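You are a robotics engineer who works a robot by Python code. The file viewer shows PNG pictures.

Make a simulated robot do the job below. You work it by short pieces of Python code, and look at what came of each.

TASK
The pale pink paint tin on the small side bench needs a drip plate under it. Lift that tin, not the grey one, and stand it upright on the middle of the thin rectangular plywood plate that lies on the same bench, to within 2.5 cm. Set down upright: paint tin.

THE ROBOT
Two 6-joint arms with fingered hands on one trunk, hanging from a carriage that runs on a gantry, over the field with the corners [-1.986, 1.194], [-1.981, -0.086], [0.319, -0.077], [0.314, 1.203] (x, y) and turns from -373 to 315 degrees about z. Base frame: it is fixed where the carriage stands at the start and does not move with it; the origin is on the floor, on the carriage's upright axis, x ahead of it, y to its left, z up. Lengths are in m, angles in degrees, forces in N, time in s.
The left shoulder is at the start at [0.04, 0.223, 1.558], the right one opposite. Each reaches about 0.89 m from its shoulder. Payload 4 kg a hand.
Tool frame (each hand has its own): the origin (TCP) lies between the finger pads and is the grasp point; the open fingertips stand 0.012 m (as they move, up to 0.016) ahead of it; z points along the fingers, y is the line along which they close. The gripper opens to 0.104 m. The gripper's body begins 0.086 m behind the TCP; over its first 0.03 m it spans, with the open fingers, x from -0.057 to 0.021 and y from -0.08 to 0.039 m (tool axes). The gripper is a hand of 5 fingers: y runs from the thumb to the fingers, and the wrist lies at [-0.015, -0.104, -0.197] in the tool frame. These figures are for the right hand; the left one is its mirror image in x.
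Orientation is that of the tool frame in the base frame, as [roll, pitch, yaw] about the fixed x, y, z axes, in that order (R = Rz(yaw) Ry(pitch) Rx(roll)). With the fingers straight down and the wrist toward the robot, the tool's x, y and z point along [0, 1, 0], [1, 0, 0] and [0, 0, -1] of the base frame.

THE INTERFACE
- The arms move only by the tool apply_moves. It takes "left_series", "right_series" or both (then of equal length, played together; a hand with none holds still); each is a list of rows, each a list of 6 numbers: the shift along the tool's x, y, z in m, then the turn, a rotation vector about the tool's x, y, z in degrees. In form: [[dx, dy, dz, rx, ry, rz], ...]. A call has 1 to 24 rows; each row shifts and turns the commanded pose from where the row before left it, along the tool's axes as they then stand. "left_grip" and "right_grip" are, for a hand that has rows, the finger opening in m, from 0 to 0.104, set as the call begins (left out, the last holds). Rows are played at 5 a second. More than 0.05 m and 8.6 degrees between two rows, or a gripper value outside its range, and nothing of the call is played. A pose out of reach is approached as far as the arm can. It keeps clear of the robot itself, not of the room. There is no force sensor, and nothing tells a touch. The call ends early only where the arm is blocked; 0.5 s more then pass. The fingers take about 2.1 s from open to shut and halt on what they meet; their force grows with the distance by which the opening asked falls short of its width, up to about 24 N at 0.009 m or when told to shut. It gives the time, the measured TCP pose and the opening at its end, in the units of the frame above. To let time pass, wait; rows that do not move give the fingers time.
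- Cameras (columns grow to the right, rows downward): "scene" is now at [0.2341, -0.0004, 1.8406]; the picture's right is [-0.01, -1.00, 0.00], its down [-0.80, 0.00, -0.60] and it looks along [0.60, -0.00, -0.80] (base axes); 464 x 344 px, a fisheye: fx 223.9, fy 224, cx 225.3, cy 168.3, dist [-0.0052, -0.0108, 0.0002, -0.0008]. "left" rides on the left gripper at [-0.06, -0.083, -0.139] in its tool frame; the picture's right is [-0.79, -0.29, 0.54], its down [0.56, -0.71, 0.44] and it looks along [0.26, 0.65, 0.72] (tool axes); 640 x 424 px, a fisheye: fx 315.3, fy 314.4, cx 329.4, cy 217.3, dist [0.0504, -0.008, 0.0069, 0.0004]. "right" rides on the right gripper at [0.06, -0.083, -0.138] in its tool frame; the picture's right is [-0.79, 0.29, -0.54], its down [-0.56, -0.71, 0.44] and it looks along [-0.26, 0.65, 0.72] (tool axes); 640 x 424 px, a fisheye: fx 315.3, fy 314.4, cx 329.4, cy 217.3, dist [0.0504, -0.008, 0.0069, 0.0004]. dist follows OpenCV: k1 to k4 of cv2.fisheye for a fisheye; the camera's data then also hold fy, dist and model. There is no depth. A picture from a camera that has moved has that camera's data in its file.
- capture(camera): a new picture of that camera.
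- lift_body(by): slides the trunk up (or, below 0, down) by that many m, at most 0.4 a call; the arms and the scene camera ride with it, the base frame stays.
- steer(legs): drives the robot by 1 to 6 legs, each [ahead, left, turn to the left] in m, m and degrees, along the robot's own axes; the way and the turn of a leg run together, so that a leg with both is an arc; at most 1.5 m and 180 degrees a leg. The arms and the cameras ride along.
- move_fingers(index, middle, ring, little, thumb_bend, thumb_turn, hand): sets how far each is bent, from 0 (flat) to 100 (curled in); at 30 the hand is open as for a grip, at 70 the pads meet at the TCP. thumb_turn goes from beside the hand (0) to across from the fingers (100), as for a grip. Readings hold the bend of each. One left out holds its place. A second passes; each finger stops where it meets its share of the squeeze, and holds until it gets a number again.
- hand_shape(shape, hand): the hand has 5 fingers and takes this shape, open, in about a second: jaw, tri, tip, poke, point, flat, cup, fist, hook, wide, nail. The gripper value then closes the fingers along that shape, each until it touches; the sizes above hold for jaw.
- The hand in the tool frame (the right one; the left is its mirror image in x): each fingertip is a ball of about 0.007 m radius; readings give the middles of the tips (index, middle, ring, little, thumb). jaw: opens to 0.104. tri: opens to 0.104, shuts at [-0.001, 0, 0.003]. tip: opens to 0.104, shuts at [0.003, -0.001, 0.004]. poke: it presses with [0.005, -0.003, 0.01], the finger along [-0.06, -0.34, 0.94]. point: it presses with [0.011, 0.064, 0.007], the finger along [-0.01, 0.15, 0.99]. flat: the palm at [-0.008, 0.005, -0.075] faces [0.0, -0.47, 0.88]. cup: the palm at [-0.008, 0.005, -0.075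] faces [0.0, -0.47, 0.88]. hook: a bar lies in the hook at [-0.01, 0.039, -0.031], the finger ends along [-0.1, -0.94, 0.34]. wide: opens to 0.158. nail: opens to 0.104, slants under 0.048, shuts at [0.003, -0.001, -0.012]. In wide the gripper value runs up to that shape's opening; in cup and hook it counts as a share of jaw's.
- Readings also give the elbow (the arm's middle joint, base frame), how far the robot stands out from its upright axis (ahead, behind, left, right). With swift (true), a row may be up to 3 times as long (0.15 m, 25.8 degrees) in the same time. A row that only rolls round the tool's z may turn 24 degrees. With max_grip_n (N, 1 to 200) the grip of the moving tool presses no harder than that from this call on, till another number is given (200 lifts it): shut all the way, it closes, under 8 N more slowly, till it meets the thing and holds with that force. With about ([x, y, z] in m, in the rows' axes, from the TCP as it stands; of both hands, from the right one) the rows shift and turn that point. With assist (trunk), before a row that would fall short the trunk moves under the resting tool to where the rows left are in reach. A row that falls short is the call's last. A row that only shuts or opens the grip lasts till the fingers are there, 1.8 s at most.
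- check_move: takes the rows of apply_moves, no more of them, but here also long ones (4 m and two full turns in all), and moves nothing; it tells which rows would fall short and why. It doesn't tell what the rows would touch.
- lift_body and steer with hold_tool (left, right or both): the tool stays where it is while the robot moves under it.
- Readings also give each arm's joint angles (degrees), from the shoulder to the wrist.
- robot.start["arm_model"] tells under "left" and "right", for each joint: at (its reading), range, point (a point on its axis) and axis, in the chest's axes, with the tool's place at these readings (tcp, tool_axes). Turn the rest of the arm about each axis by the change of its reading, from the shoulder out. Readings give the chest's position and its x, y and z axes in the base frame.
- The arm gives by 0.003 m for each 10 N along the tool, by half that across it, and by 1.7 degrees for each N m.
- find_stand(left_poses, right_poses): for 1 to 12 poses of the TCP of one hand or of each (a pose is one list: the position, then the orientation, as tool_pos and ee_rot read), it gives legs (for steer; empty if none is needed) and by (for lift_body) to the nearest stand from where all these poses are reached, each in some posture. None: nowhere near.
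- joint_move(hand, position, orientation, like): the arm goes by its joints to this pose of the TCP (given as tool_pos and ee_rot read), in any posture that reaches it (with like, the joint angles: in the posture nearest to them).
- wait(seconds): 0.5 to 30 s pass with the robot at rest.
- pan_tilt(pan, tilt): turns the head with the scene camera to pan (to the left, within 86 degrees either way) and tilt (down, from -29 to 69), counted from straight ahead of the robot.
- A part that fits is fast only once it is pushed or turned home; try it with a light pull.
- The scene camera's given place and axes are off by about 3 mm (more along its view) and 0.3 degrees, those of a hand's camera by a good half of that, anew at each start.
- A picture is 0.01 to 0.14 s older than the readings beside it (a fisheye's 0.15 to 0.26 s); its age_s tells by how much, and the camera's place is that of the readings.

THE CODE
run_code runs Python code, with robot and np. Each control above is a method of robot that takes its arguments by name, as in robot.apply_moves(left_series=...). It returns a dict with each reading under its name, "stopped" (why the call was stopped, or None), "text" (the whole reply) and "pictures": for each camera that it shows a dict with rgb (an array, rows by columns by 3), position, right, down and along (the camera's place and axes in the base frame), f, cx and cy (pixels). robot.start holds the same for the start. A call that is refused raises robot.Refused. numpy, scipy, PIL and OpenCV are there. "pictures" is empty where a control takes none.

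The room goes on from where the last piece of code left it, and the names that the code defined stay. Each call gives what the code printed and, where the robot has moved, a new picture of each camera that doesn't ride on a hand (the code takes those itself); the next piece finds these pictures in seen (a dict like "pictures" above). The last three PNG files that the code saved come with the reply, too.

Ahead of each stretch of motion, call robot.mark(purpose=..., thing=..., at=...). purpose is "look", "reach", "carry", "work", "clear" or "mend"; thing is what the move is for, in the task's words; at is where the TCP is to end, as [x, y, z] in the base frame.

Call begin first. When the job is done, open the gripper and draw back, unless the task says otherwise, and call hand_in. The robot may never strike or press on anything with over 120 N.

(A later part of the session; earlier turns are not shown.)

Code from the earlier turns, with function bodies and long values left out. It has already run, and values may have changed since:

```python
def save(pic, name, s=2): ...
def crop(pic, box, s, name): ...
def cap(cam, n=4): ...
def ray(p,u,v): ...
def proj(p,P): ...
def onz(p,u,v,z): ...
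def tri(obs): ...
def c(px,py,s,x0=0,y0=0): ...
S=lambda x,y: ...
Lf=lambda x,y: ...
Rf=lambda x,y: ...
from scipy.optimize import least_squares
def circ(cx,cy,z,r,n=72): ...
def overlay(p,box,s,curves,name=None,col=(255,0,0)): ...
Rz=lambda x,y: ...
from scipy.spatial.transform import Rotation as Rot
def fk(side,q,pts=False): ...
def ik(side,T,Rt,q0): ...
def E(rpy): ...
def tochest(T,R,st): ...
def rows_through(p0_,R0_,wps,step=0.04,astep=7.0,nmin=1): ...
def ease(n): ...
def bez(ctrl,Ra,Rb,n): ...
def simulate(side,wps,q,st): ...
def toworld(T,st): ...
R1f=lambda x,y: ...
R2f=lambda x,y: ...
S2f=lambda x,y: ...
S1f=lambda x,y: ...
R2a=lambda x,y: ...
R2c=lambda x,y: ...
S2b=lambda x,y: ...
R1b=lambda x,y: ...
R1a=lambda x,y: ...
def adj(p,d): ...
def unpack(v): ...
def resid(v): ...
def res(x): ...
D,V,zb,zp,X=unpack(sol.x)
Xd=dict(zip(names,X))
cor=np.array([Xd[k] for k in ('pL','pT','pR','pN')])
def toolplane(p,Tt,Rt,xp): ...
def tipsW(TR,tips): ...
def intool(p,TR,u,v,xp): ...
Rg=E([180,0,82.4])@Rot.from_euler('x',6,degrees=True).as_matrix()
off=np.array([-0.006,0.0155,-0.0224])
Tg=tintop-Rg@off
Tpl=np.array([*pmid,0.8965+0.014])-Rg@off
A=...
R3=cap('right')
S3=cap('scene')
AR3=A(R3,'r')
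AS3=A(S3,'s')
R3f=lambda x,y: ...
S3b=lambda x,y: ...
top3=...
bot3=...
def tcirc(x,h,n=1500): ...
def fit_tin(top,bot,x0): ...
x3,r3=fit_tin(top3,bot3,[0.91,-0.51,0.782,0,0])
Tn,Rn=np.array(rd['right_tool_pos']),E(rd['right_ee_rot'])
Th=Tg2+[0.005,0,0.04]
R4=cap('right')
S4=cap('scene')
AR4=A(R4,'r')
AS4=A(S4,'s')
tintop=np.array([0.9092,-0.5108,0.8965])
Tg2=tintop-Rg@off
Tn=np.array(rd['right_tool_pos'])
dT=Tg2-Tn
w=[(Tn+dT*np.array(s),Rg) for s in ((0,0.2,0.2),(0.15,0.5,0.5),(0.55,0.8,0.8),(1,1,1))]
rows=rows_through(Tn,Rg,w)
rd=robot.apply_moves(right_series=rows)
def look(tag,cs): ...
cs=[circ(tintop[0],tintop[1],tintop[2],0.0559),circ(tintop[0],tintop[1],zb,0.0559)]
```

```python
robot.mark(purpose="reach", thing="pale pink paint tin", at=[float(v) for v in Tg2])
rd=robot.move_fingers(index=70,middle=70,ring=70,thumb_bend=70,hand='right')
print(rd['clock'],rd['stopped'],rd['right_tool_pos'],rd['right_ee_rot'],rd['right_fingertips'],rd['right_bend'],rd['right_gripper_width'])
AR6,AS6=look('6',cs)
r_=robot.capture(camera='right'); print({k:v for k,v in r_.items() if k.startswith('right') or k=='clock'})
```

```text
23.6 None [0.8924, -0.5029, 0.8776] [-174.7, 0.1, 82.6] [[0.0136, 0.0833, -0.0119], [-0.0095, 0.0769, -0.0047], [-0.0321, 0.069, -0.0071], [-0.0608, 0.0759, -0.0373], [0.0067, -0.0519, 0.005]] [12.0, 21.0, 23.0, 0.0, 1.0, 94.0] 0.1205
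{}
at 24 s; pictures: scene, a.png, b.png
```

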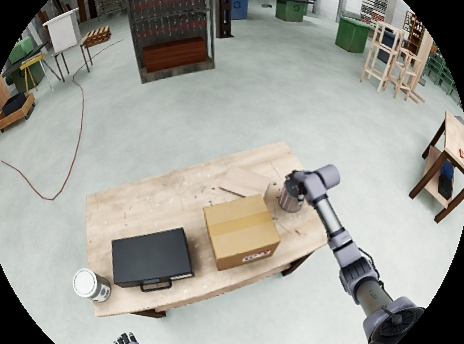

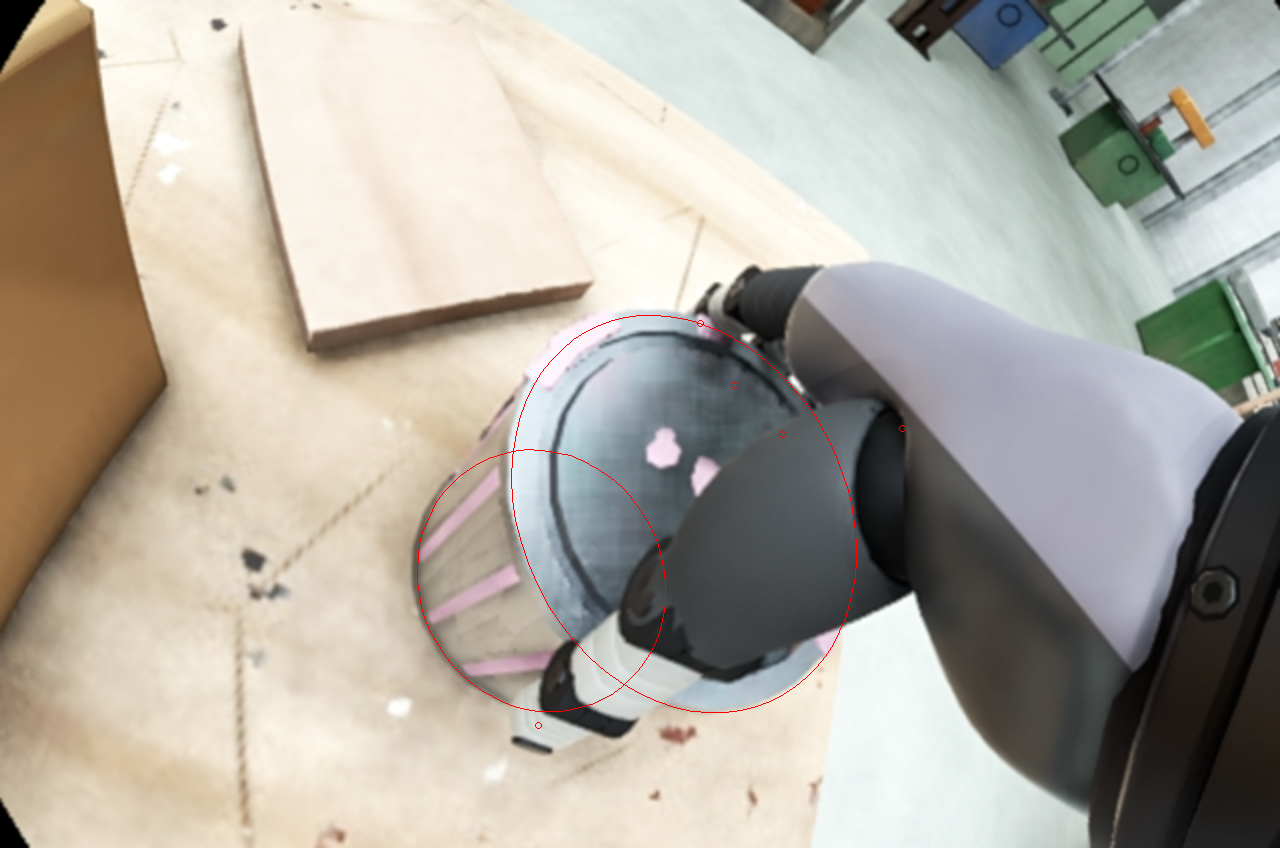

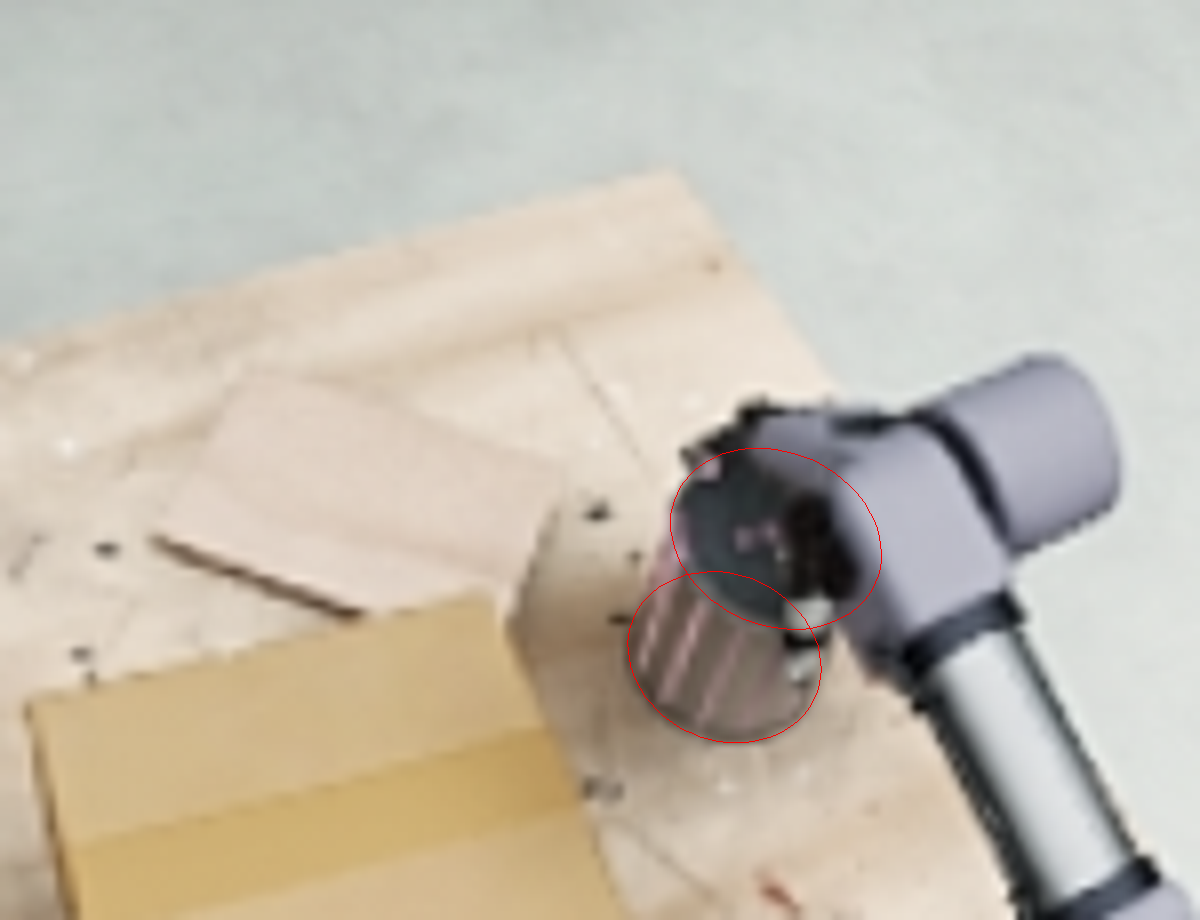

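```python
Tc=np.array([0.8915,-0.502,0.8758])  # commanded TCP
w=[(Tc+[0,0,z],Rg) for z in (0.003,0.008,0.015,0.023,0.029,0.032)]
rows=rows_through(Tc,Rg,w)
robot.mark(purpose="carry", thing="pale pink paint tin", at=[float(v) for v in Tpl])
rd=robot.apply_moves(right_series=rows); Tc=w[-1][0]
print(rd['clock'],rd['stopped'],rd['right_tool_pos'],rd['right_ee_rot'],rd['right_fingertips'],rd['right_bend'],rd['right_gripper_width'])
cs=[circ(tintop[0],tintop[1],tintop[2]+0.03,0.0559),circ(tintop[0],tintop[1],zb+0.03,0.0559)]
AR7,AS7=look('7',cs)
```

```text
25.1 None [0.8911, -0.5012, 0.9072] [-173.8, -0.1, 82.3] [[0.0122, 0.0811, -0.0099], [-0.0095, 0.0769, -0.0047], [-0.0319, 0.07, -0.0068], [-0.0595, 0.0769, -0.0389], [0.0042, -0.0486, 0.0039]] [14.0, 20.0, 23.0, 0.0, 1.0, 96.0] 0.1164
at 25 s; pictures: scene, a.png, b.png
```

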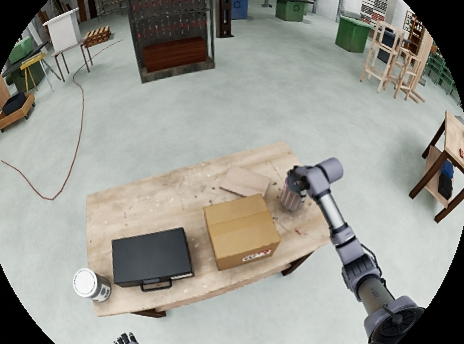

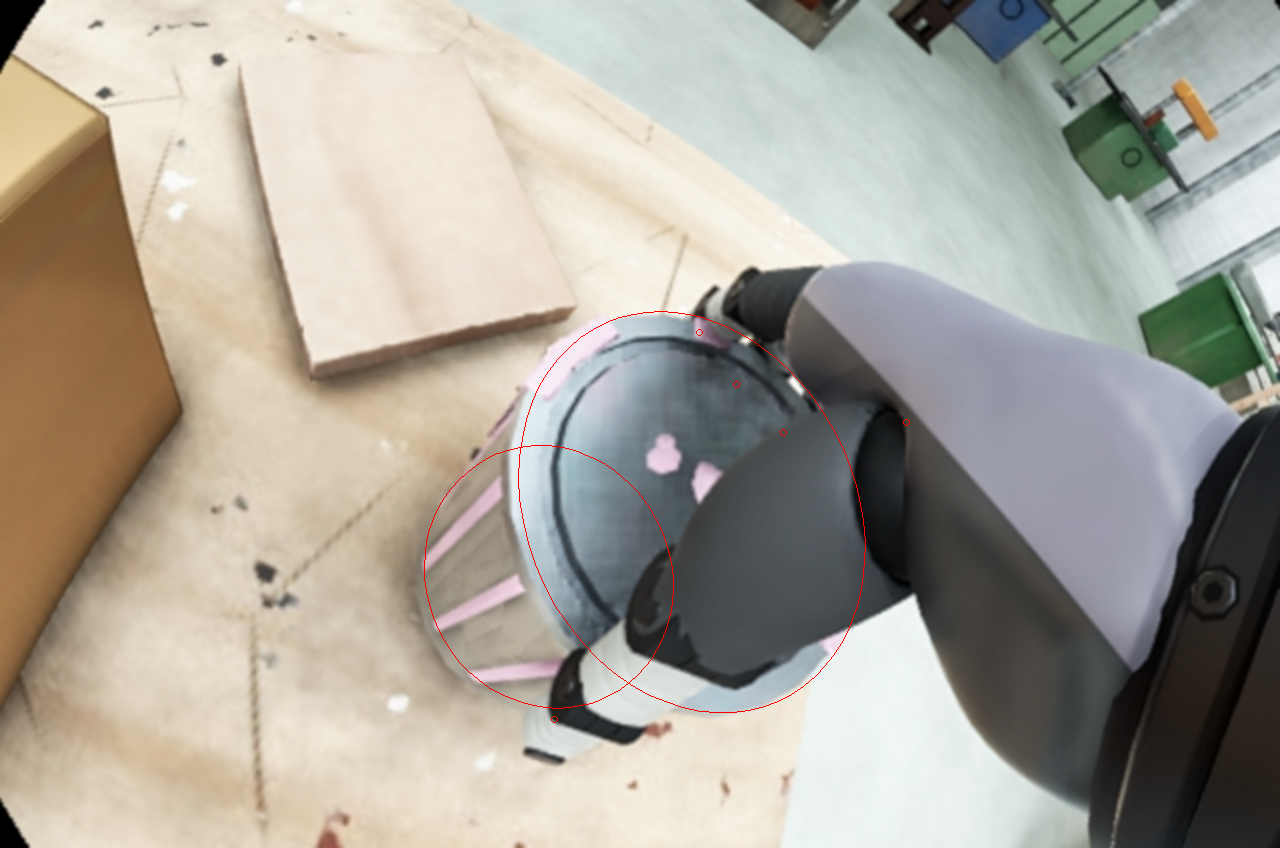

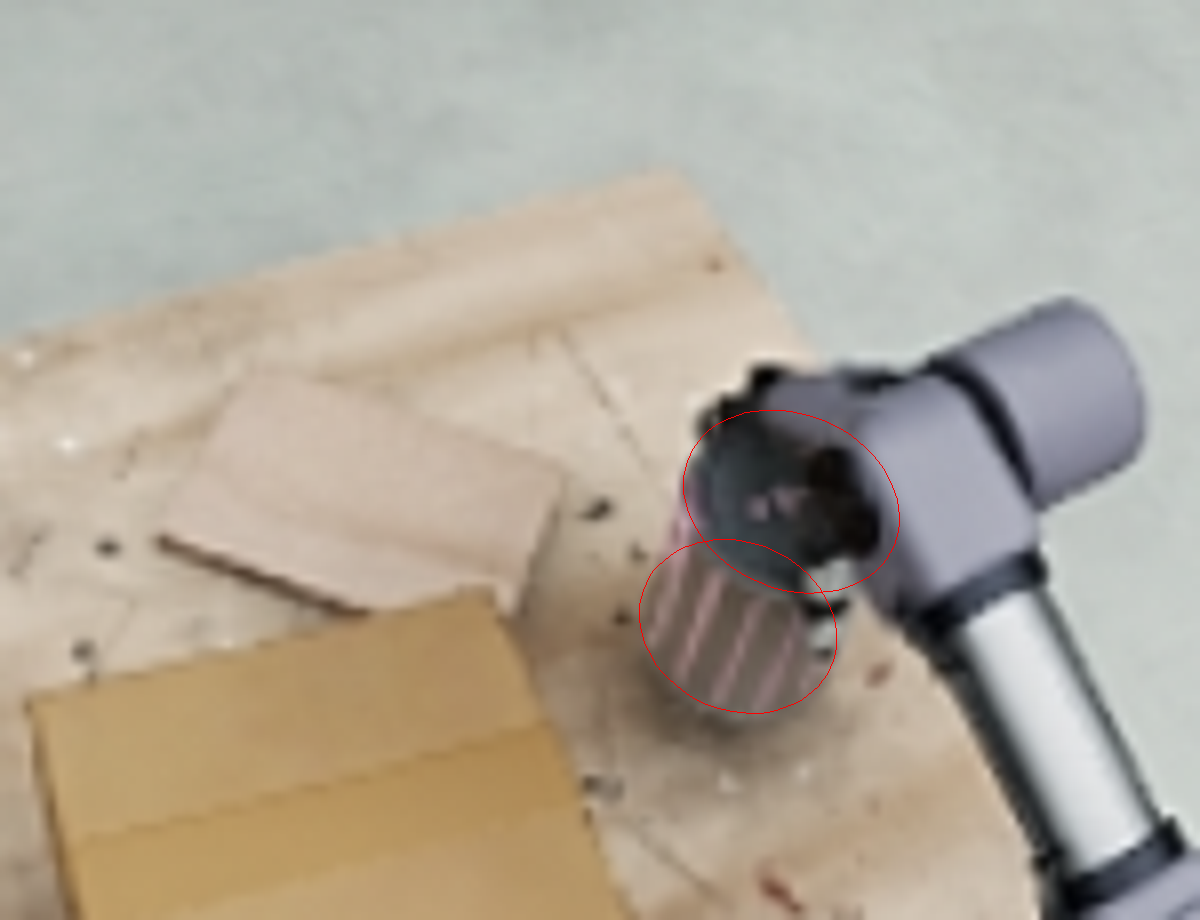

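```python
Ta=np.array([1.0488,-0.3495,0.8758+0.015+0.016])
w=bez([Tc,Tc+[0.04,0.015,0.03],Ta+[-0.02,-0.035,0.03],Ta],Rg,Rg,14)
rows=rows_through(Tc,Rg,w)
ck=robot.check_move(right_series=rows)['text']; print(ck)
if 'every row is in reach' in ck:
    robot.mark(purpose="carry", thing="pale pink paint tin", at=[1.0488,-0.3495,0.891])
    rd=robot.apply_moves(right_series=rows); Tc=Ta
    print(rd['clock'],rd['stopped'],rd['right_tool_pos'],rd['right_ee_rot'],rd['right_fingertips'],rd['right_bend'],rd['right_gripper_width'],rd['right_joint angles'])
    cs=[circ(1.0665,-0.3565,tintop[2]+0.029,0.0559),circ(1.0665,-0.3565,zb+0.029,0.0559),np.vstack([cor,cor[:1]])]
    AR8,AS8=look('8',cs)
```

```text
every row is in reach
right fingertips at the last pose, as now bent (base frame): [[1.131, -0.347, 0.909], [1.122, -0.369, 0.904], [1.114, -0.39, 0.907], [1.12, -0.419, 0.937], [1.0, -0.339, 0.909]]
28.3 None [1.0551, -0.3435, 0.9191] [-173.7, -0.6, 82.2] [[0.0135, 0.0727, -0.0049], [-0.0103, 0.0632, -0.0013], [-0.0312, 0.0607, -0.0042], [-0.0595, 0.0769, -0.0389], [0.0092, -0.0224, 0.0065]] [21.0, 28.0, 30.0, 0.0, 33.0, 95.0] 0.0816 [53.1, 6.0, 0.0, 38.9, -0.7, -61.9, 9.5]
at 29 s; pictures: scene, a.png, b.png
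```

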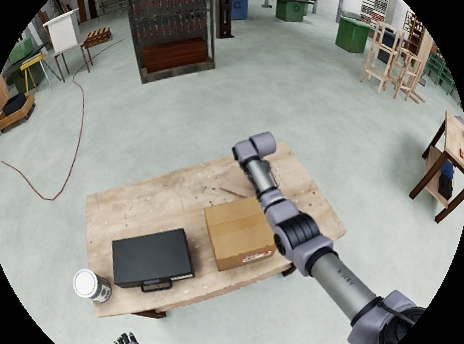

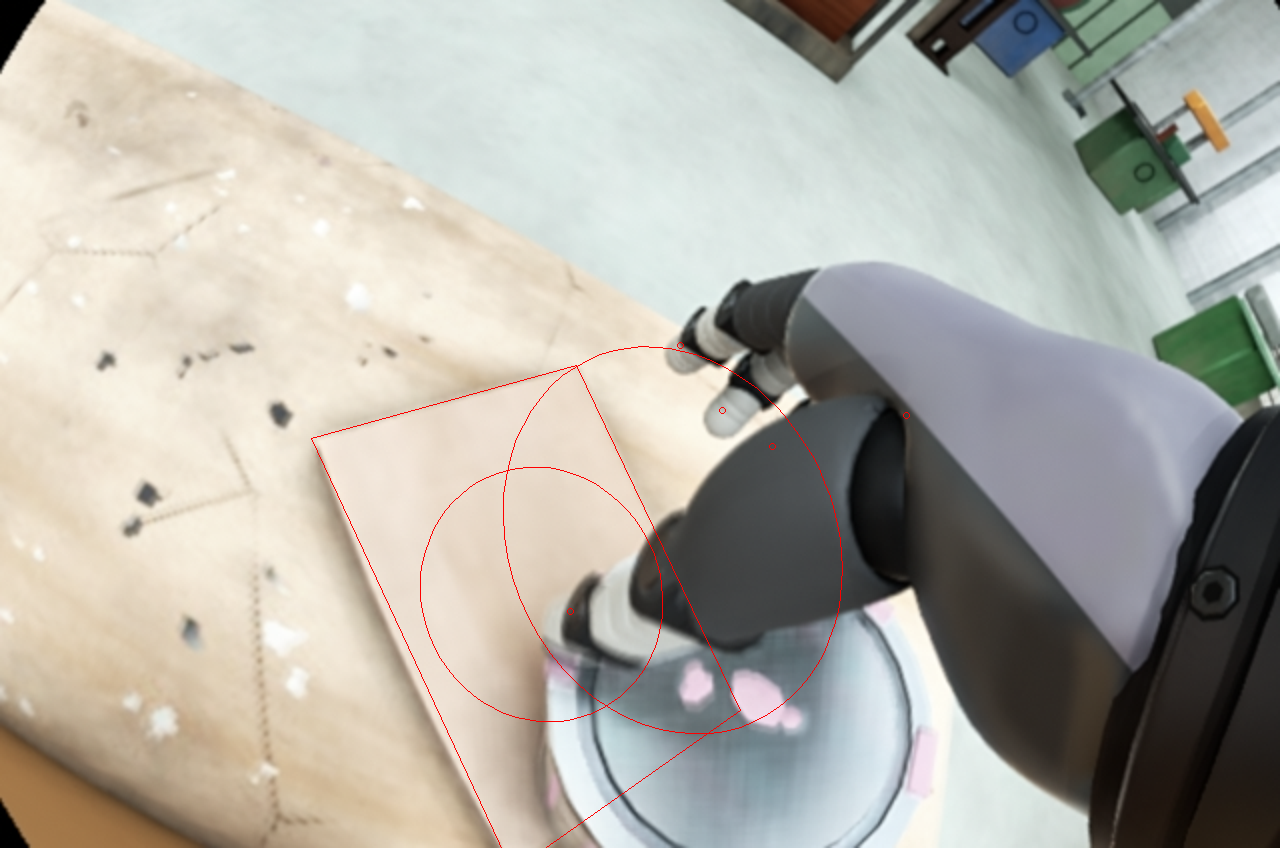

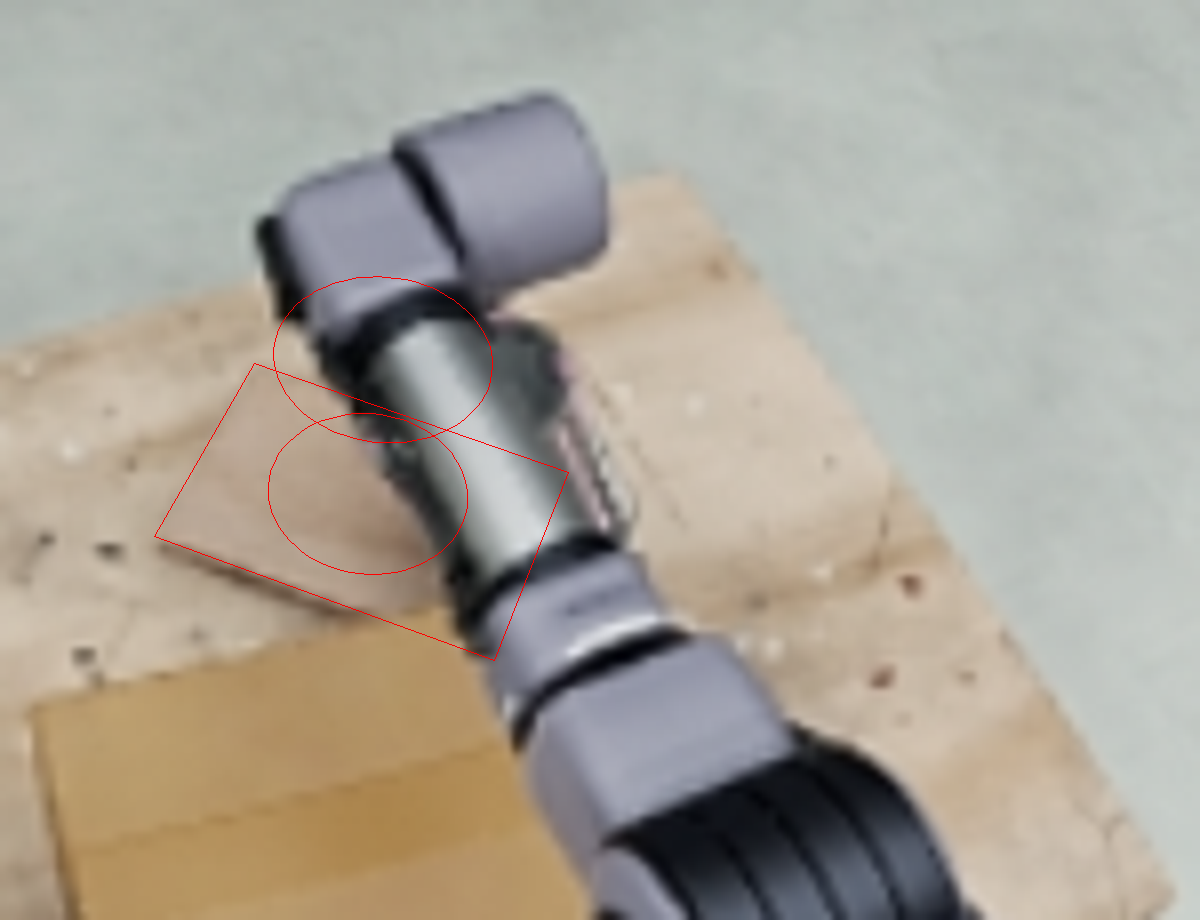

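```python
AR8=A(cap('right'),'r'); AS8=A(cap('scene',6),'s')
print(rd['text'])
Tn,Rn=np.array(rd['right_tool_pos']),E(rd['right_ee_rot'])
print([Tn+Rn@np.array(t) for t in rd['right_fingertips']])
crop(AR8,(230,265,490,424),5,'a.png'); crop(AS8,(225,140,300,210),14,'b.png'); save(AR8,'c.png',2)
```

```text
clock: 28.3
left_tool_pos: [0.519, 0.2442, 0.8315]
left_ee_rot: [170.0, -15.6, 110.7]
left_gripper_width: 0.104
left_shape: jaw
left_bend: [30.0, 30.0, 30.0, 30.0, 30.0, 98.0]
left_fingertips: [[-0.0114, 0.0578, 0.0027], [0.0101, 0.0583, 0.0036], [0.032, 0.0582, -0.0003], [0.0548, 0.0544, -0.0184], [-0.0006, -0.0593, 0.0012]]
left_joint angles: [-46.1, 17.0, 0.0, 137.5, 154.2, 56.2, -147.1]
left_elbow: [0.0992, 0.2437, 1.0712]
right_tool_pos: [1.0551, -0.3435, 0.9191]
right_ee_rot: [-173.7, -0.6, 82.2]
right_gripper_width: 0.0816
right_shape: fingers
right_bend: [21.0, 28.0, 30.0, 0.0, 33.0, 95.0]
right_fingertips: [[0.0135, 0.0727, -0.0049], [-0.0103, 0.0632, -0.0013], [-0.0312, 0.0607, -0.0042], [-0.0595, 0.0769, -0.0389], [0.0092, -0.0224, 0.0065]]
right_joint angles: [53.1, 6.0, 0.0, 38.9, -0.7, -61.9, 9.5]
right_elbow: [0.661, -0.2888, 1.1401]
right joints allow a turn about the tool's z of: [40.0, -30.0]
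trunk travel left (down, up): [-0.494, 0.306]
robot x, y, heading: [0.3034, -0.0593, 5.2]
stands out: [0.803, 0.246, 0.388, 0.435]
chest position: [0.3059, -0.0601, 1.3211]
chest axes: [[0.9958, 0.0912, 0.0014], [-0.0912, 0.9958, 0.0006], [-0.0014, -0.0008, 1.0]]
head pan, tilt: [-24.9, 50.1]
[array([ 1.1291, -0.34  ,  0.9161]), array([ 1.1161, -0.3622,  0.9133]), array([ 1.1111, -0.3826,  0.9163]), array([ 1.1269, -0.4137,  0.9487]), array([ 1.0336, -0.3312,  0.9152])]
at 29 s; pictures: a.png, b.png, c.png
```

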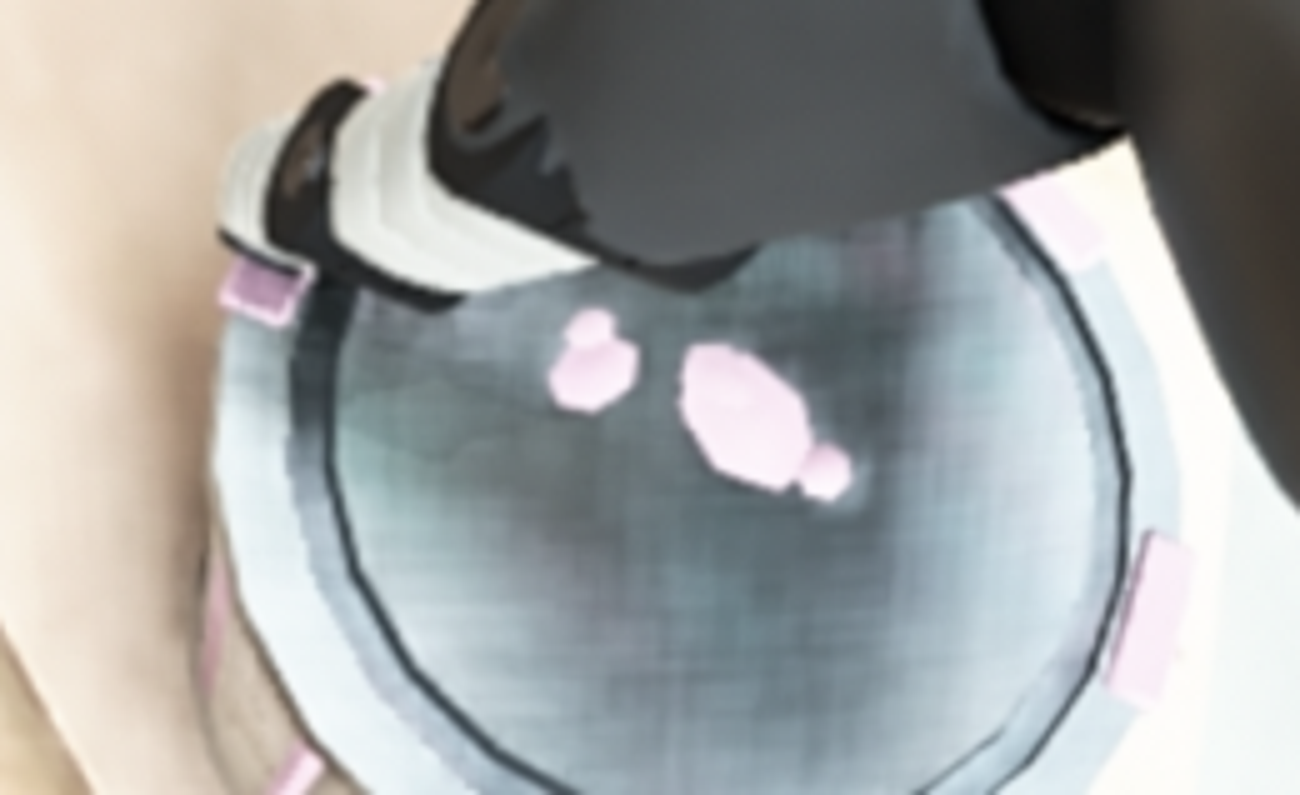

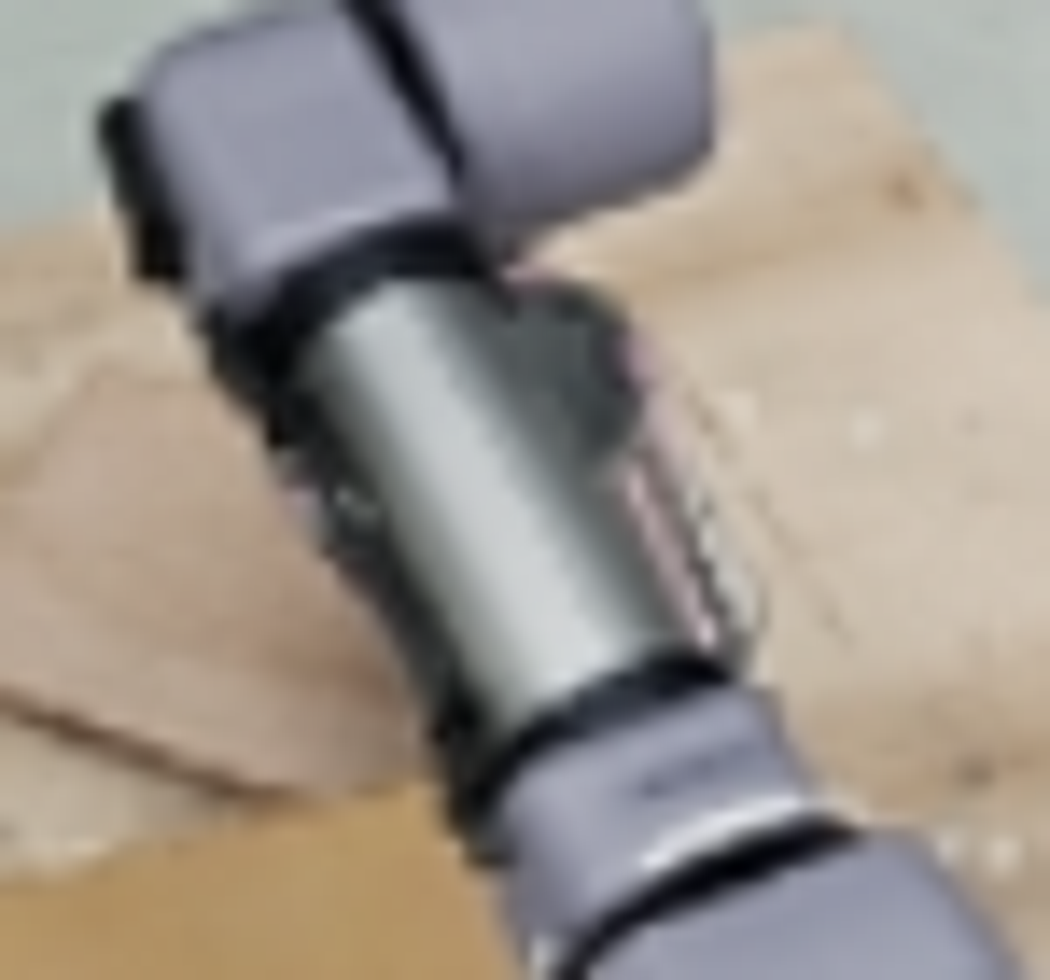

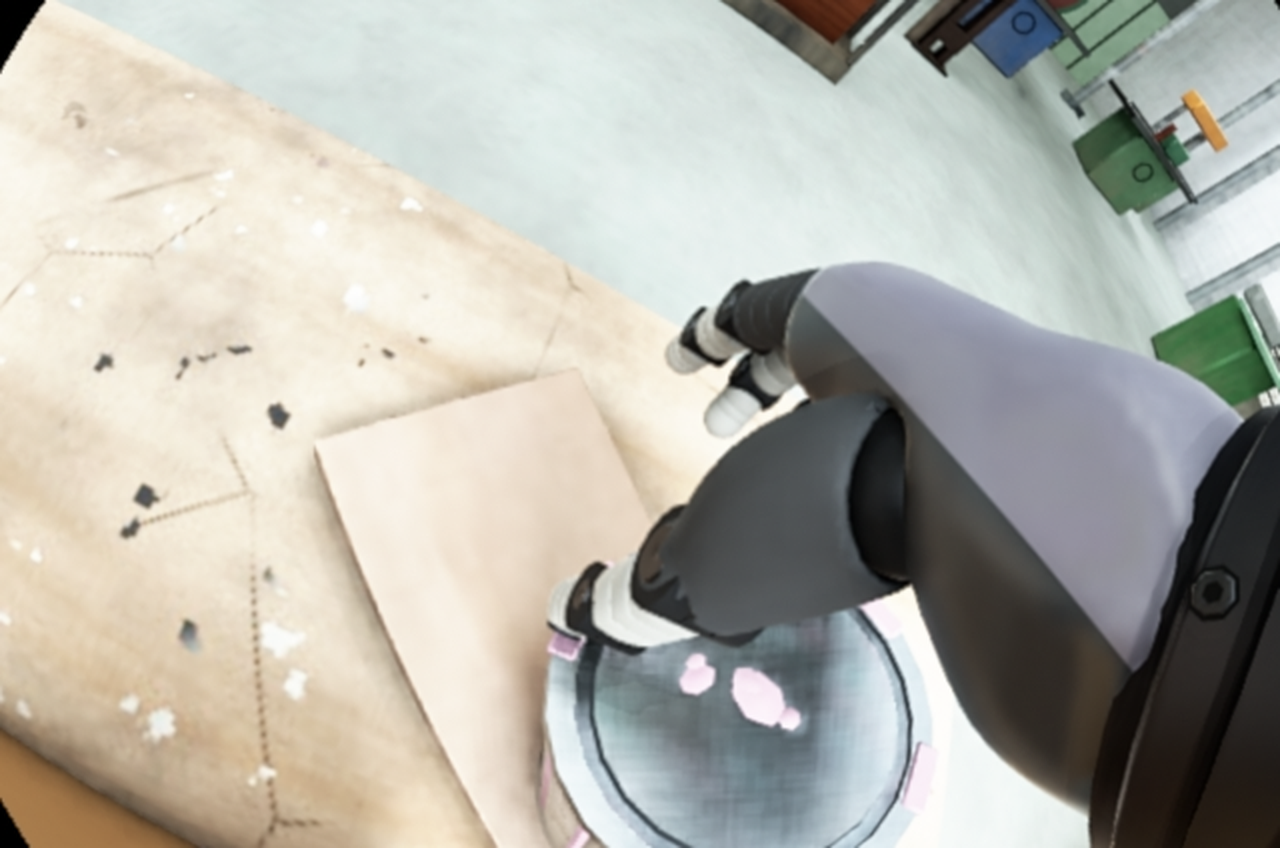

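```python
R8a=lambda x,y:(AR8,)+c(x,y,5,230,265)
S8b=lambda x,y:(AS8,)+c(x,y,14,225,140)
top8=[R8a(*q) for q in [(222,330),(212,465),(240,610),(325,750),(1112,262),(1155,360),(1180,480),(1150,700),(1090,790)]]+[S8b(*q) for q in [(560,280),(620,320),(643,390),(615,460)]]
bot8=[R8a(*q) for q in [(195,650),(205,740),(232,790)]]+[S8b(*q) for q in [(760,610),(745,670)]]
for x0 in ([1.02,-0.45,0.82,-0.4,0],[1.02,-0.43,0.81,-0.2,0],[1.0,-0.46,0.83,-0.5,0.2]):
    x8,r8=fit_tin(top8,bot8,x0); print(x8[:3],np.degrees(x8[3:]),np.round(r8,1))
B=tcirc(x8,0); Tt=tcirc(x8,0.1142); print('lowest',B[B[:,2].argmin()],'low rim',Tt[Tt[:,2].argmin()],'high rim',Tt[Tt[:,2].argmax()],'top ctr',Tt.mean(0))
cs=[tcirc(x8,0),tcirc(x8,0.1142),np.vstack([cor,cor[:1]])]
overlay(AR8,(130,165,520,424),3,cs+[Xd['spot4'][None]],'a.png'); overlay(AS8,(215,140,300,210),12,cs,'b.png')
```

```text
[ 0.9974 -0.4294  0.8268] [-24.3173  16.002 ] [0.5 0.6 0.7 0.6 1.3 0.1 0.9 0.4 0.2 0.5 0.7 0.2 0.5 1.3 0.3 2.  0.6 0.6]
[ 1.0027 -0.4272  0.8247] [-22.839   12.7849] [0.3 0.1 0.6 0.4 0.8 0.  0.4 0.7 0.2 0.6 0.7 0.3 0.2 0.4 0.6 0.5 0.3 0.2]
[ 1.     -0.4288  0.8257] [-23.7902  14.4005] [0.1 0.4 0.5 0.1 1.2 0.1 0.6 0.6 0.2 0.6 0.7 0.  0.1 0.8 0.7 1.  0.2 0.3]
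lowest [ 1.0255 -0.3865  0.7996] low rim [ 1.0531 -0.3409  0.9006] high rim [ 1.0019 -0.4255  0.9527] top ctr [ 1.0276 -0.3832  0.9267]
at 29 s; pictures: a.png, b.png
```

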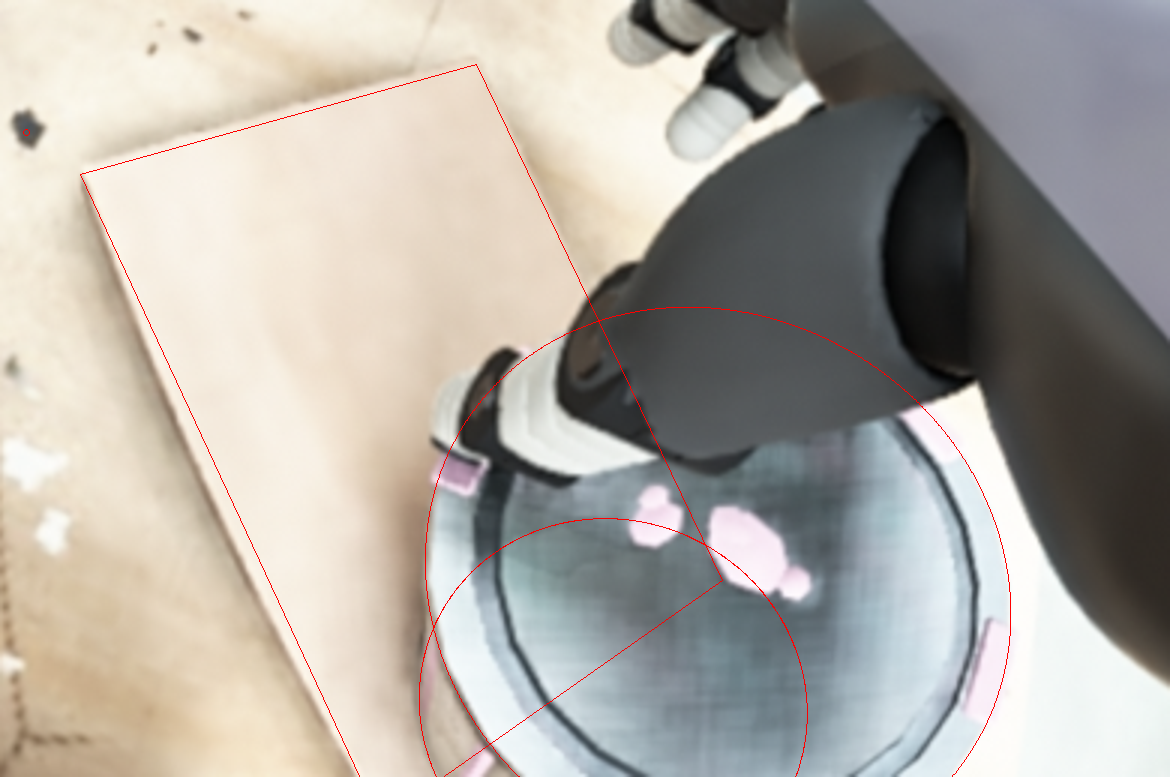

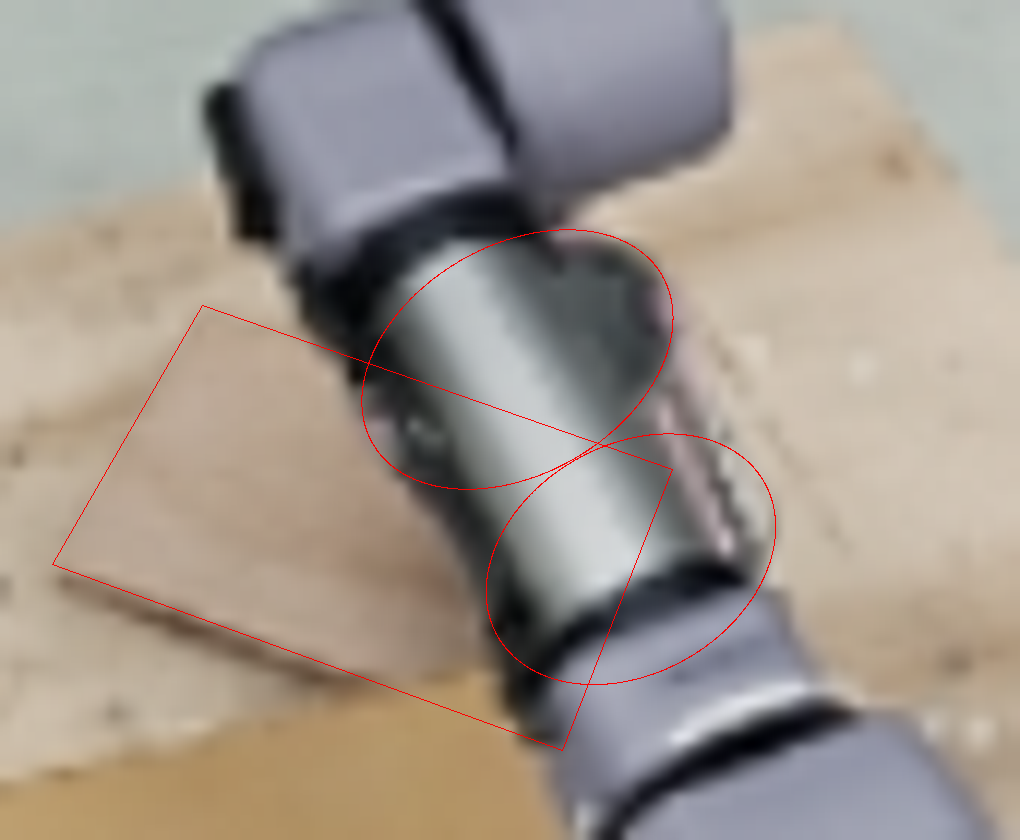

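```python
Tm=np.array(rd['right_tool_pos']); defl=Tm-Ta
u=np.array([0.50,0.866,0]); Lr=0.116; a0=np.radians(25.5); a1=np.radians(-1.0)
w=[]
for s in ease(9):
    a=a0+(a1-a0)*s
    act=Tm+u*Lr*(np.sin(a)-np.sin(a0))+np.array([0,0,Lr*(np.cos(a)-np.cos(a0))])
    dv=defl*np.array([1-s,1-s,1-0.7*s**0.7])
    w.append((act-dv,Rg))
print(np.array([q for q,_ in w]))
rows=rows_through(Ta,Rg,w)
robot.mark(purpose="mend", thing="pale pink paint tin", at=[float(v) for v in w[-1][0]])
rd=robot.apply_moves(right_series=rows); Tc=w[-1][0]
print(rd['clock'],rd['stopped'],rd['right_tool_pos'],rd['right_ee_rot'],rd['right_fingertips'],rd['right_bend'],rd['right_gripper_width'])
cs=[circ(0.9964,-0.434,0.799+0.1142,0.0559),circ(0.9964,-0.434,0.799,0.0559),np.vstack([cor,cor[:1]])]
AR9,AS9=look('9',cs)
```

```text
[[ 1.0475 -0.3521  0.9097]
 [ 1.0457 -0.3557  0.9129]
 [ 1.0434 -0.3603  0.9162]
 [ 1.0407 -0.3656  0.9193]
 [ 1.0379 -0.3712  0.922 ]
 [ 1.0351 -0.3767  0.9241]
 [ 1.0326 -0.3816  0.9254]
 [ 1.0306 -0.3856  0.9263]
 [ 1.0291 -0.3885  0.9267]]
31.0 None [1.028, -0.3873, 0.9293] [-174.0, -0.1, 82.4] [[0.0135, 0.0727, -0.0049], [-0.0103, 0.0632, -0.0013], [-0.0312, 0.0607, -0.0042], [-0.0595, 0.0769, -0.0389], [0.0033, -0.0141, 0.0067]] [21.0, 28.0, 30.0, 0.0, 77.0, 99.0] 0.0723
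at 32 s; pictures: scene, a.png, b.png
```

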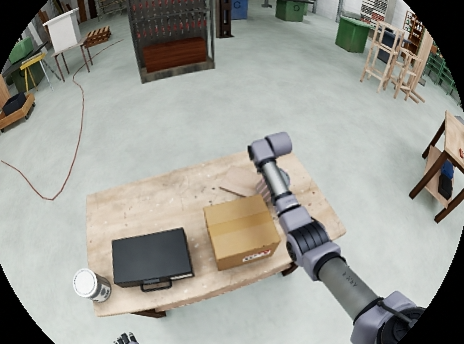

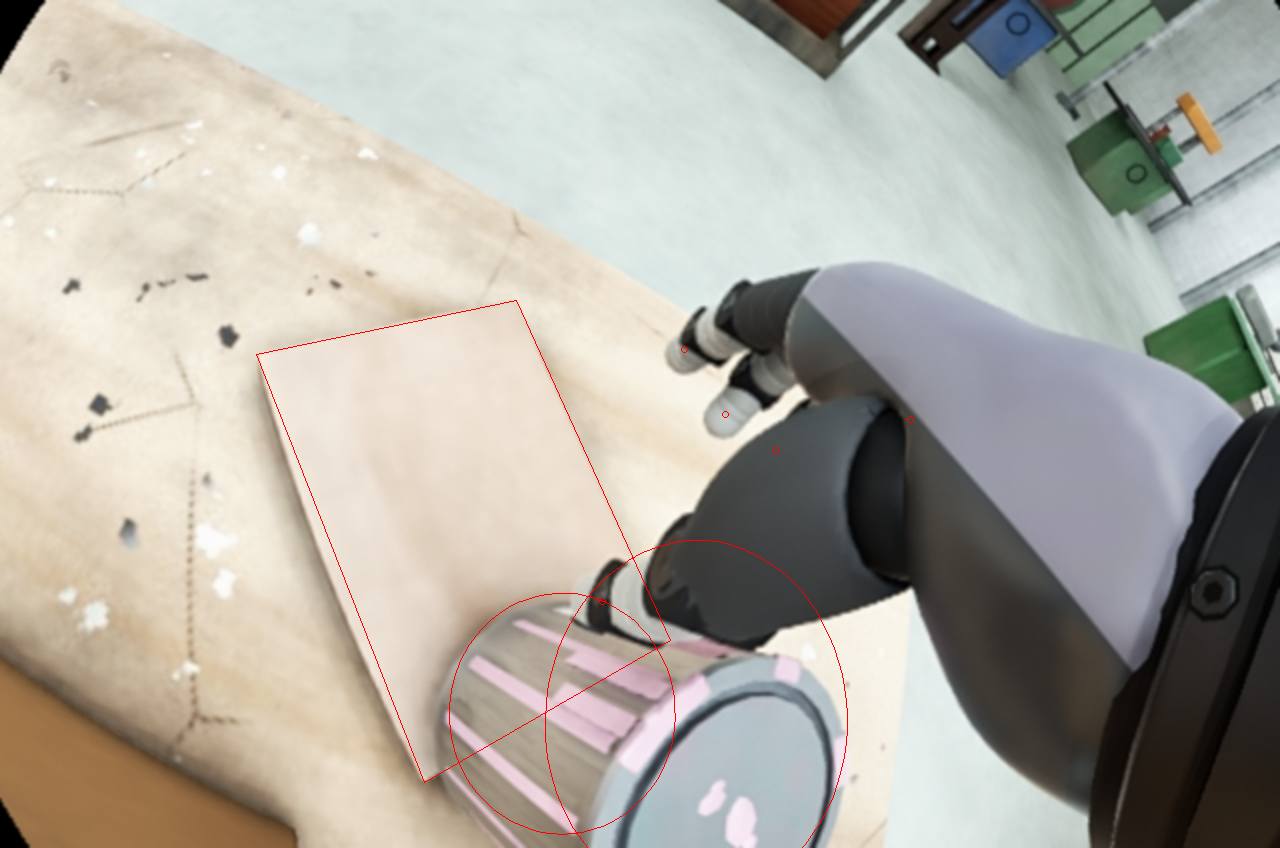

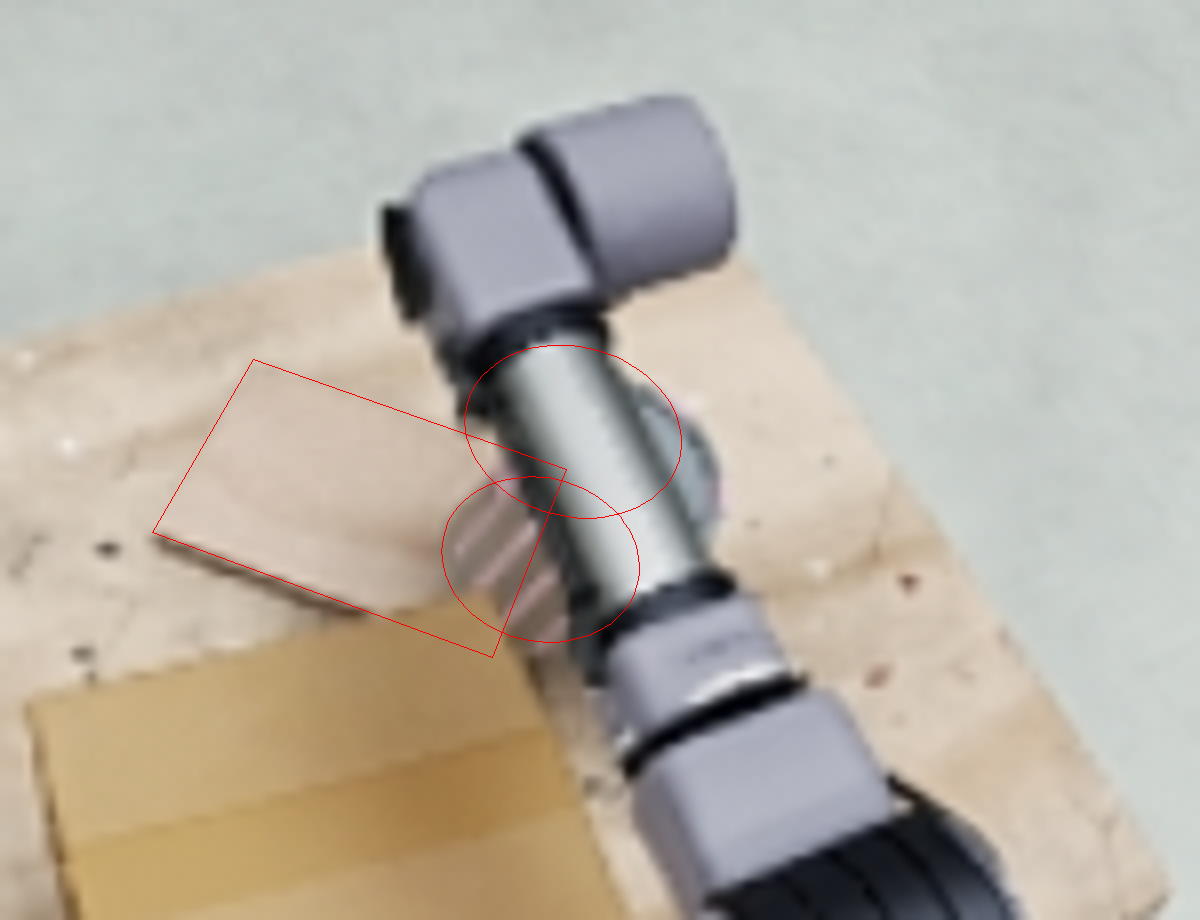

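```python
AR9b=A(cap('right'),'r'); AS9b=A(cap('scene',6),'s')
print(np.abs(AR9b['rgb'].astype(int)-AR9['rgb']).mean())
AR9,AS9=AR9b,AS9b
crop(AR9,(200,280,440,424),6,'a.png'); crop(AS9,(240,150,305,215),15,'b.png'); save(AR9,'c.png',2)
```

```text
4.495884925314465
at 32 s; pictures: a.png, b.png, c.png
```

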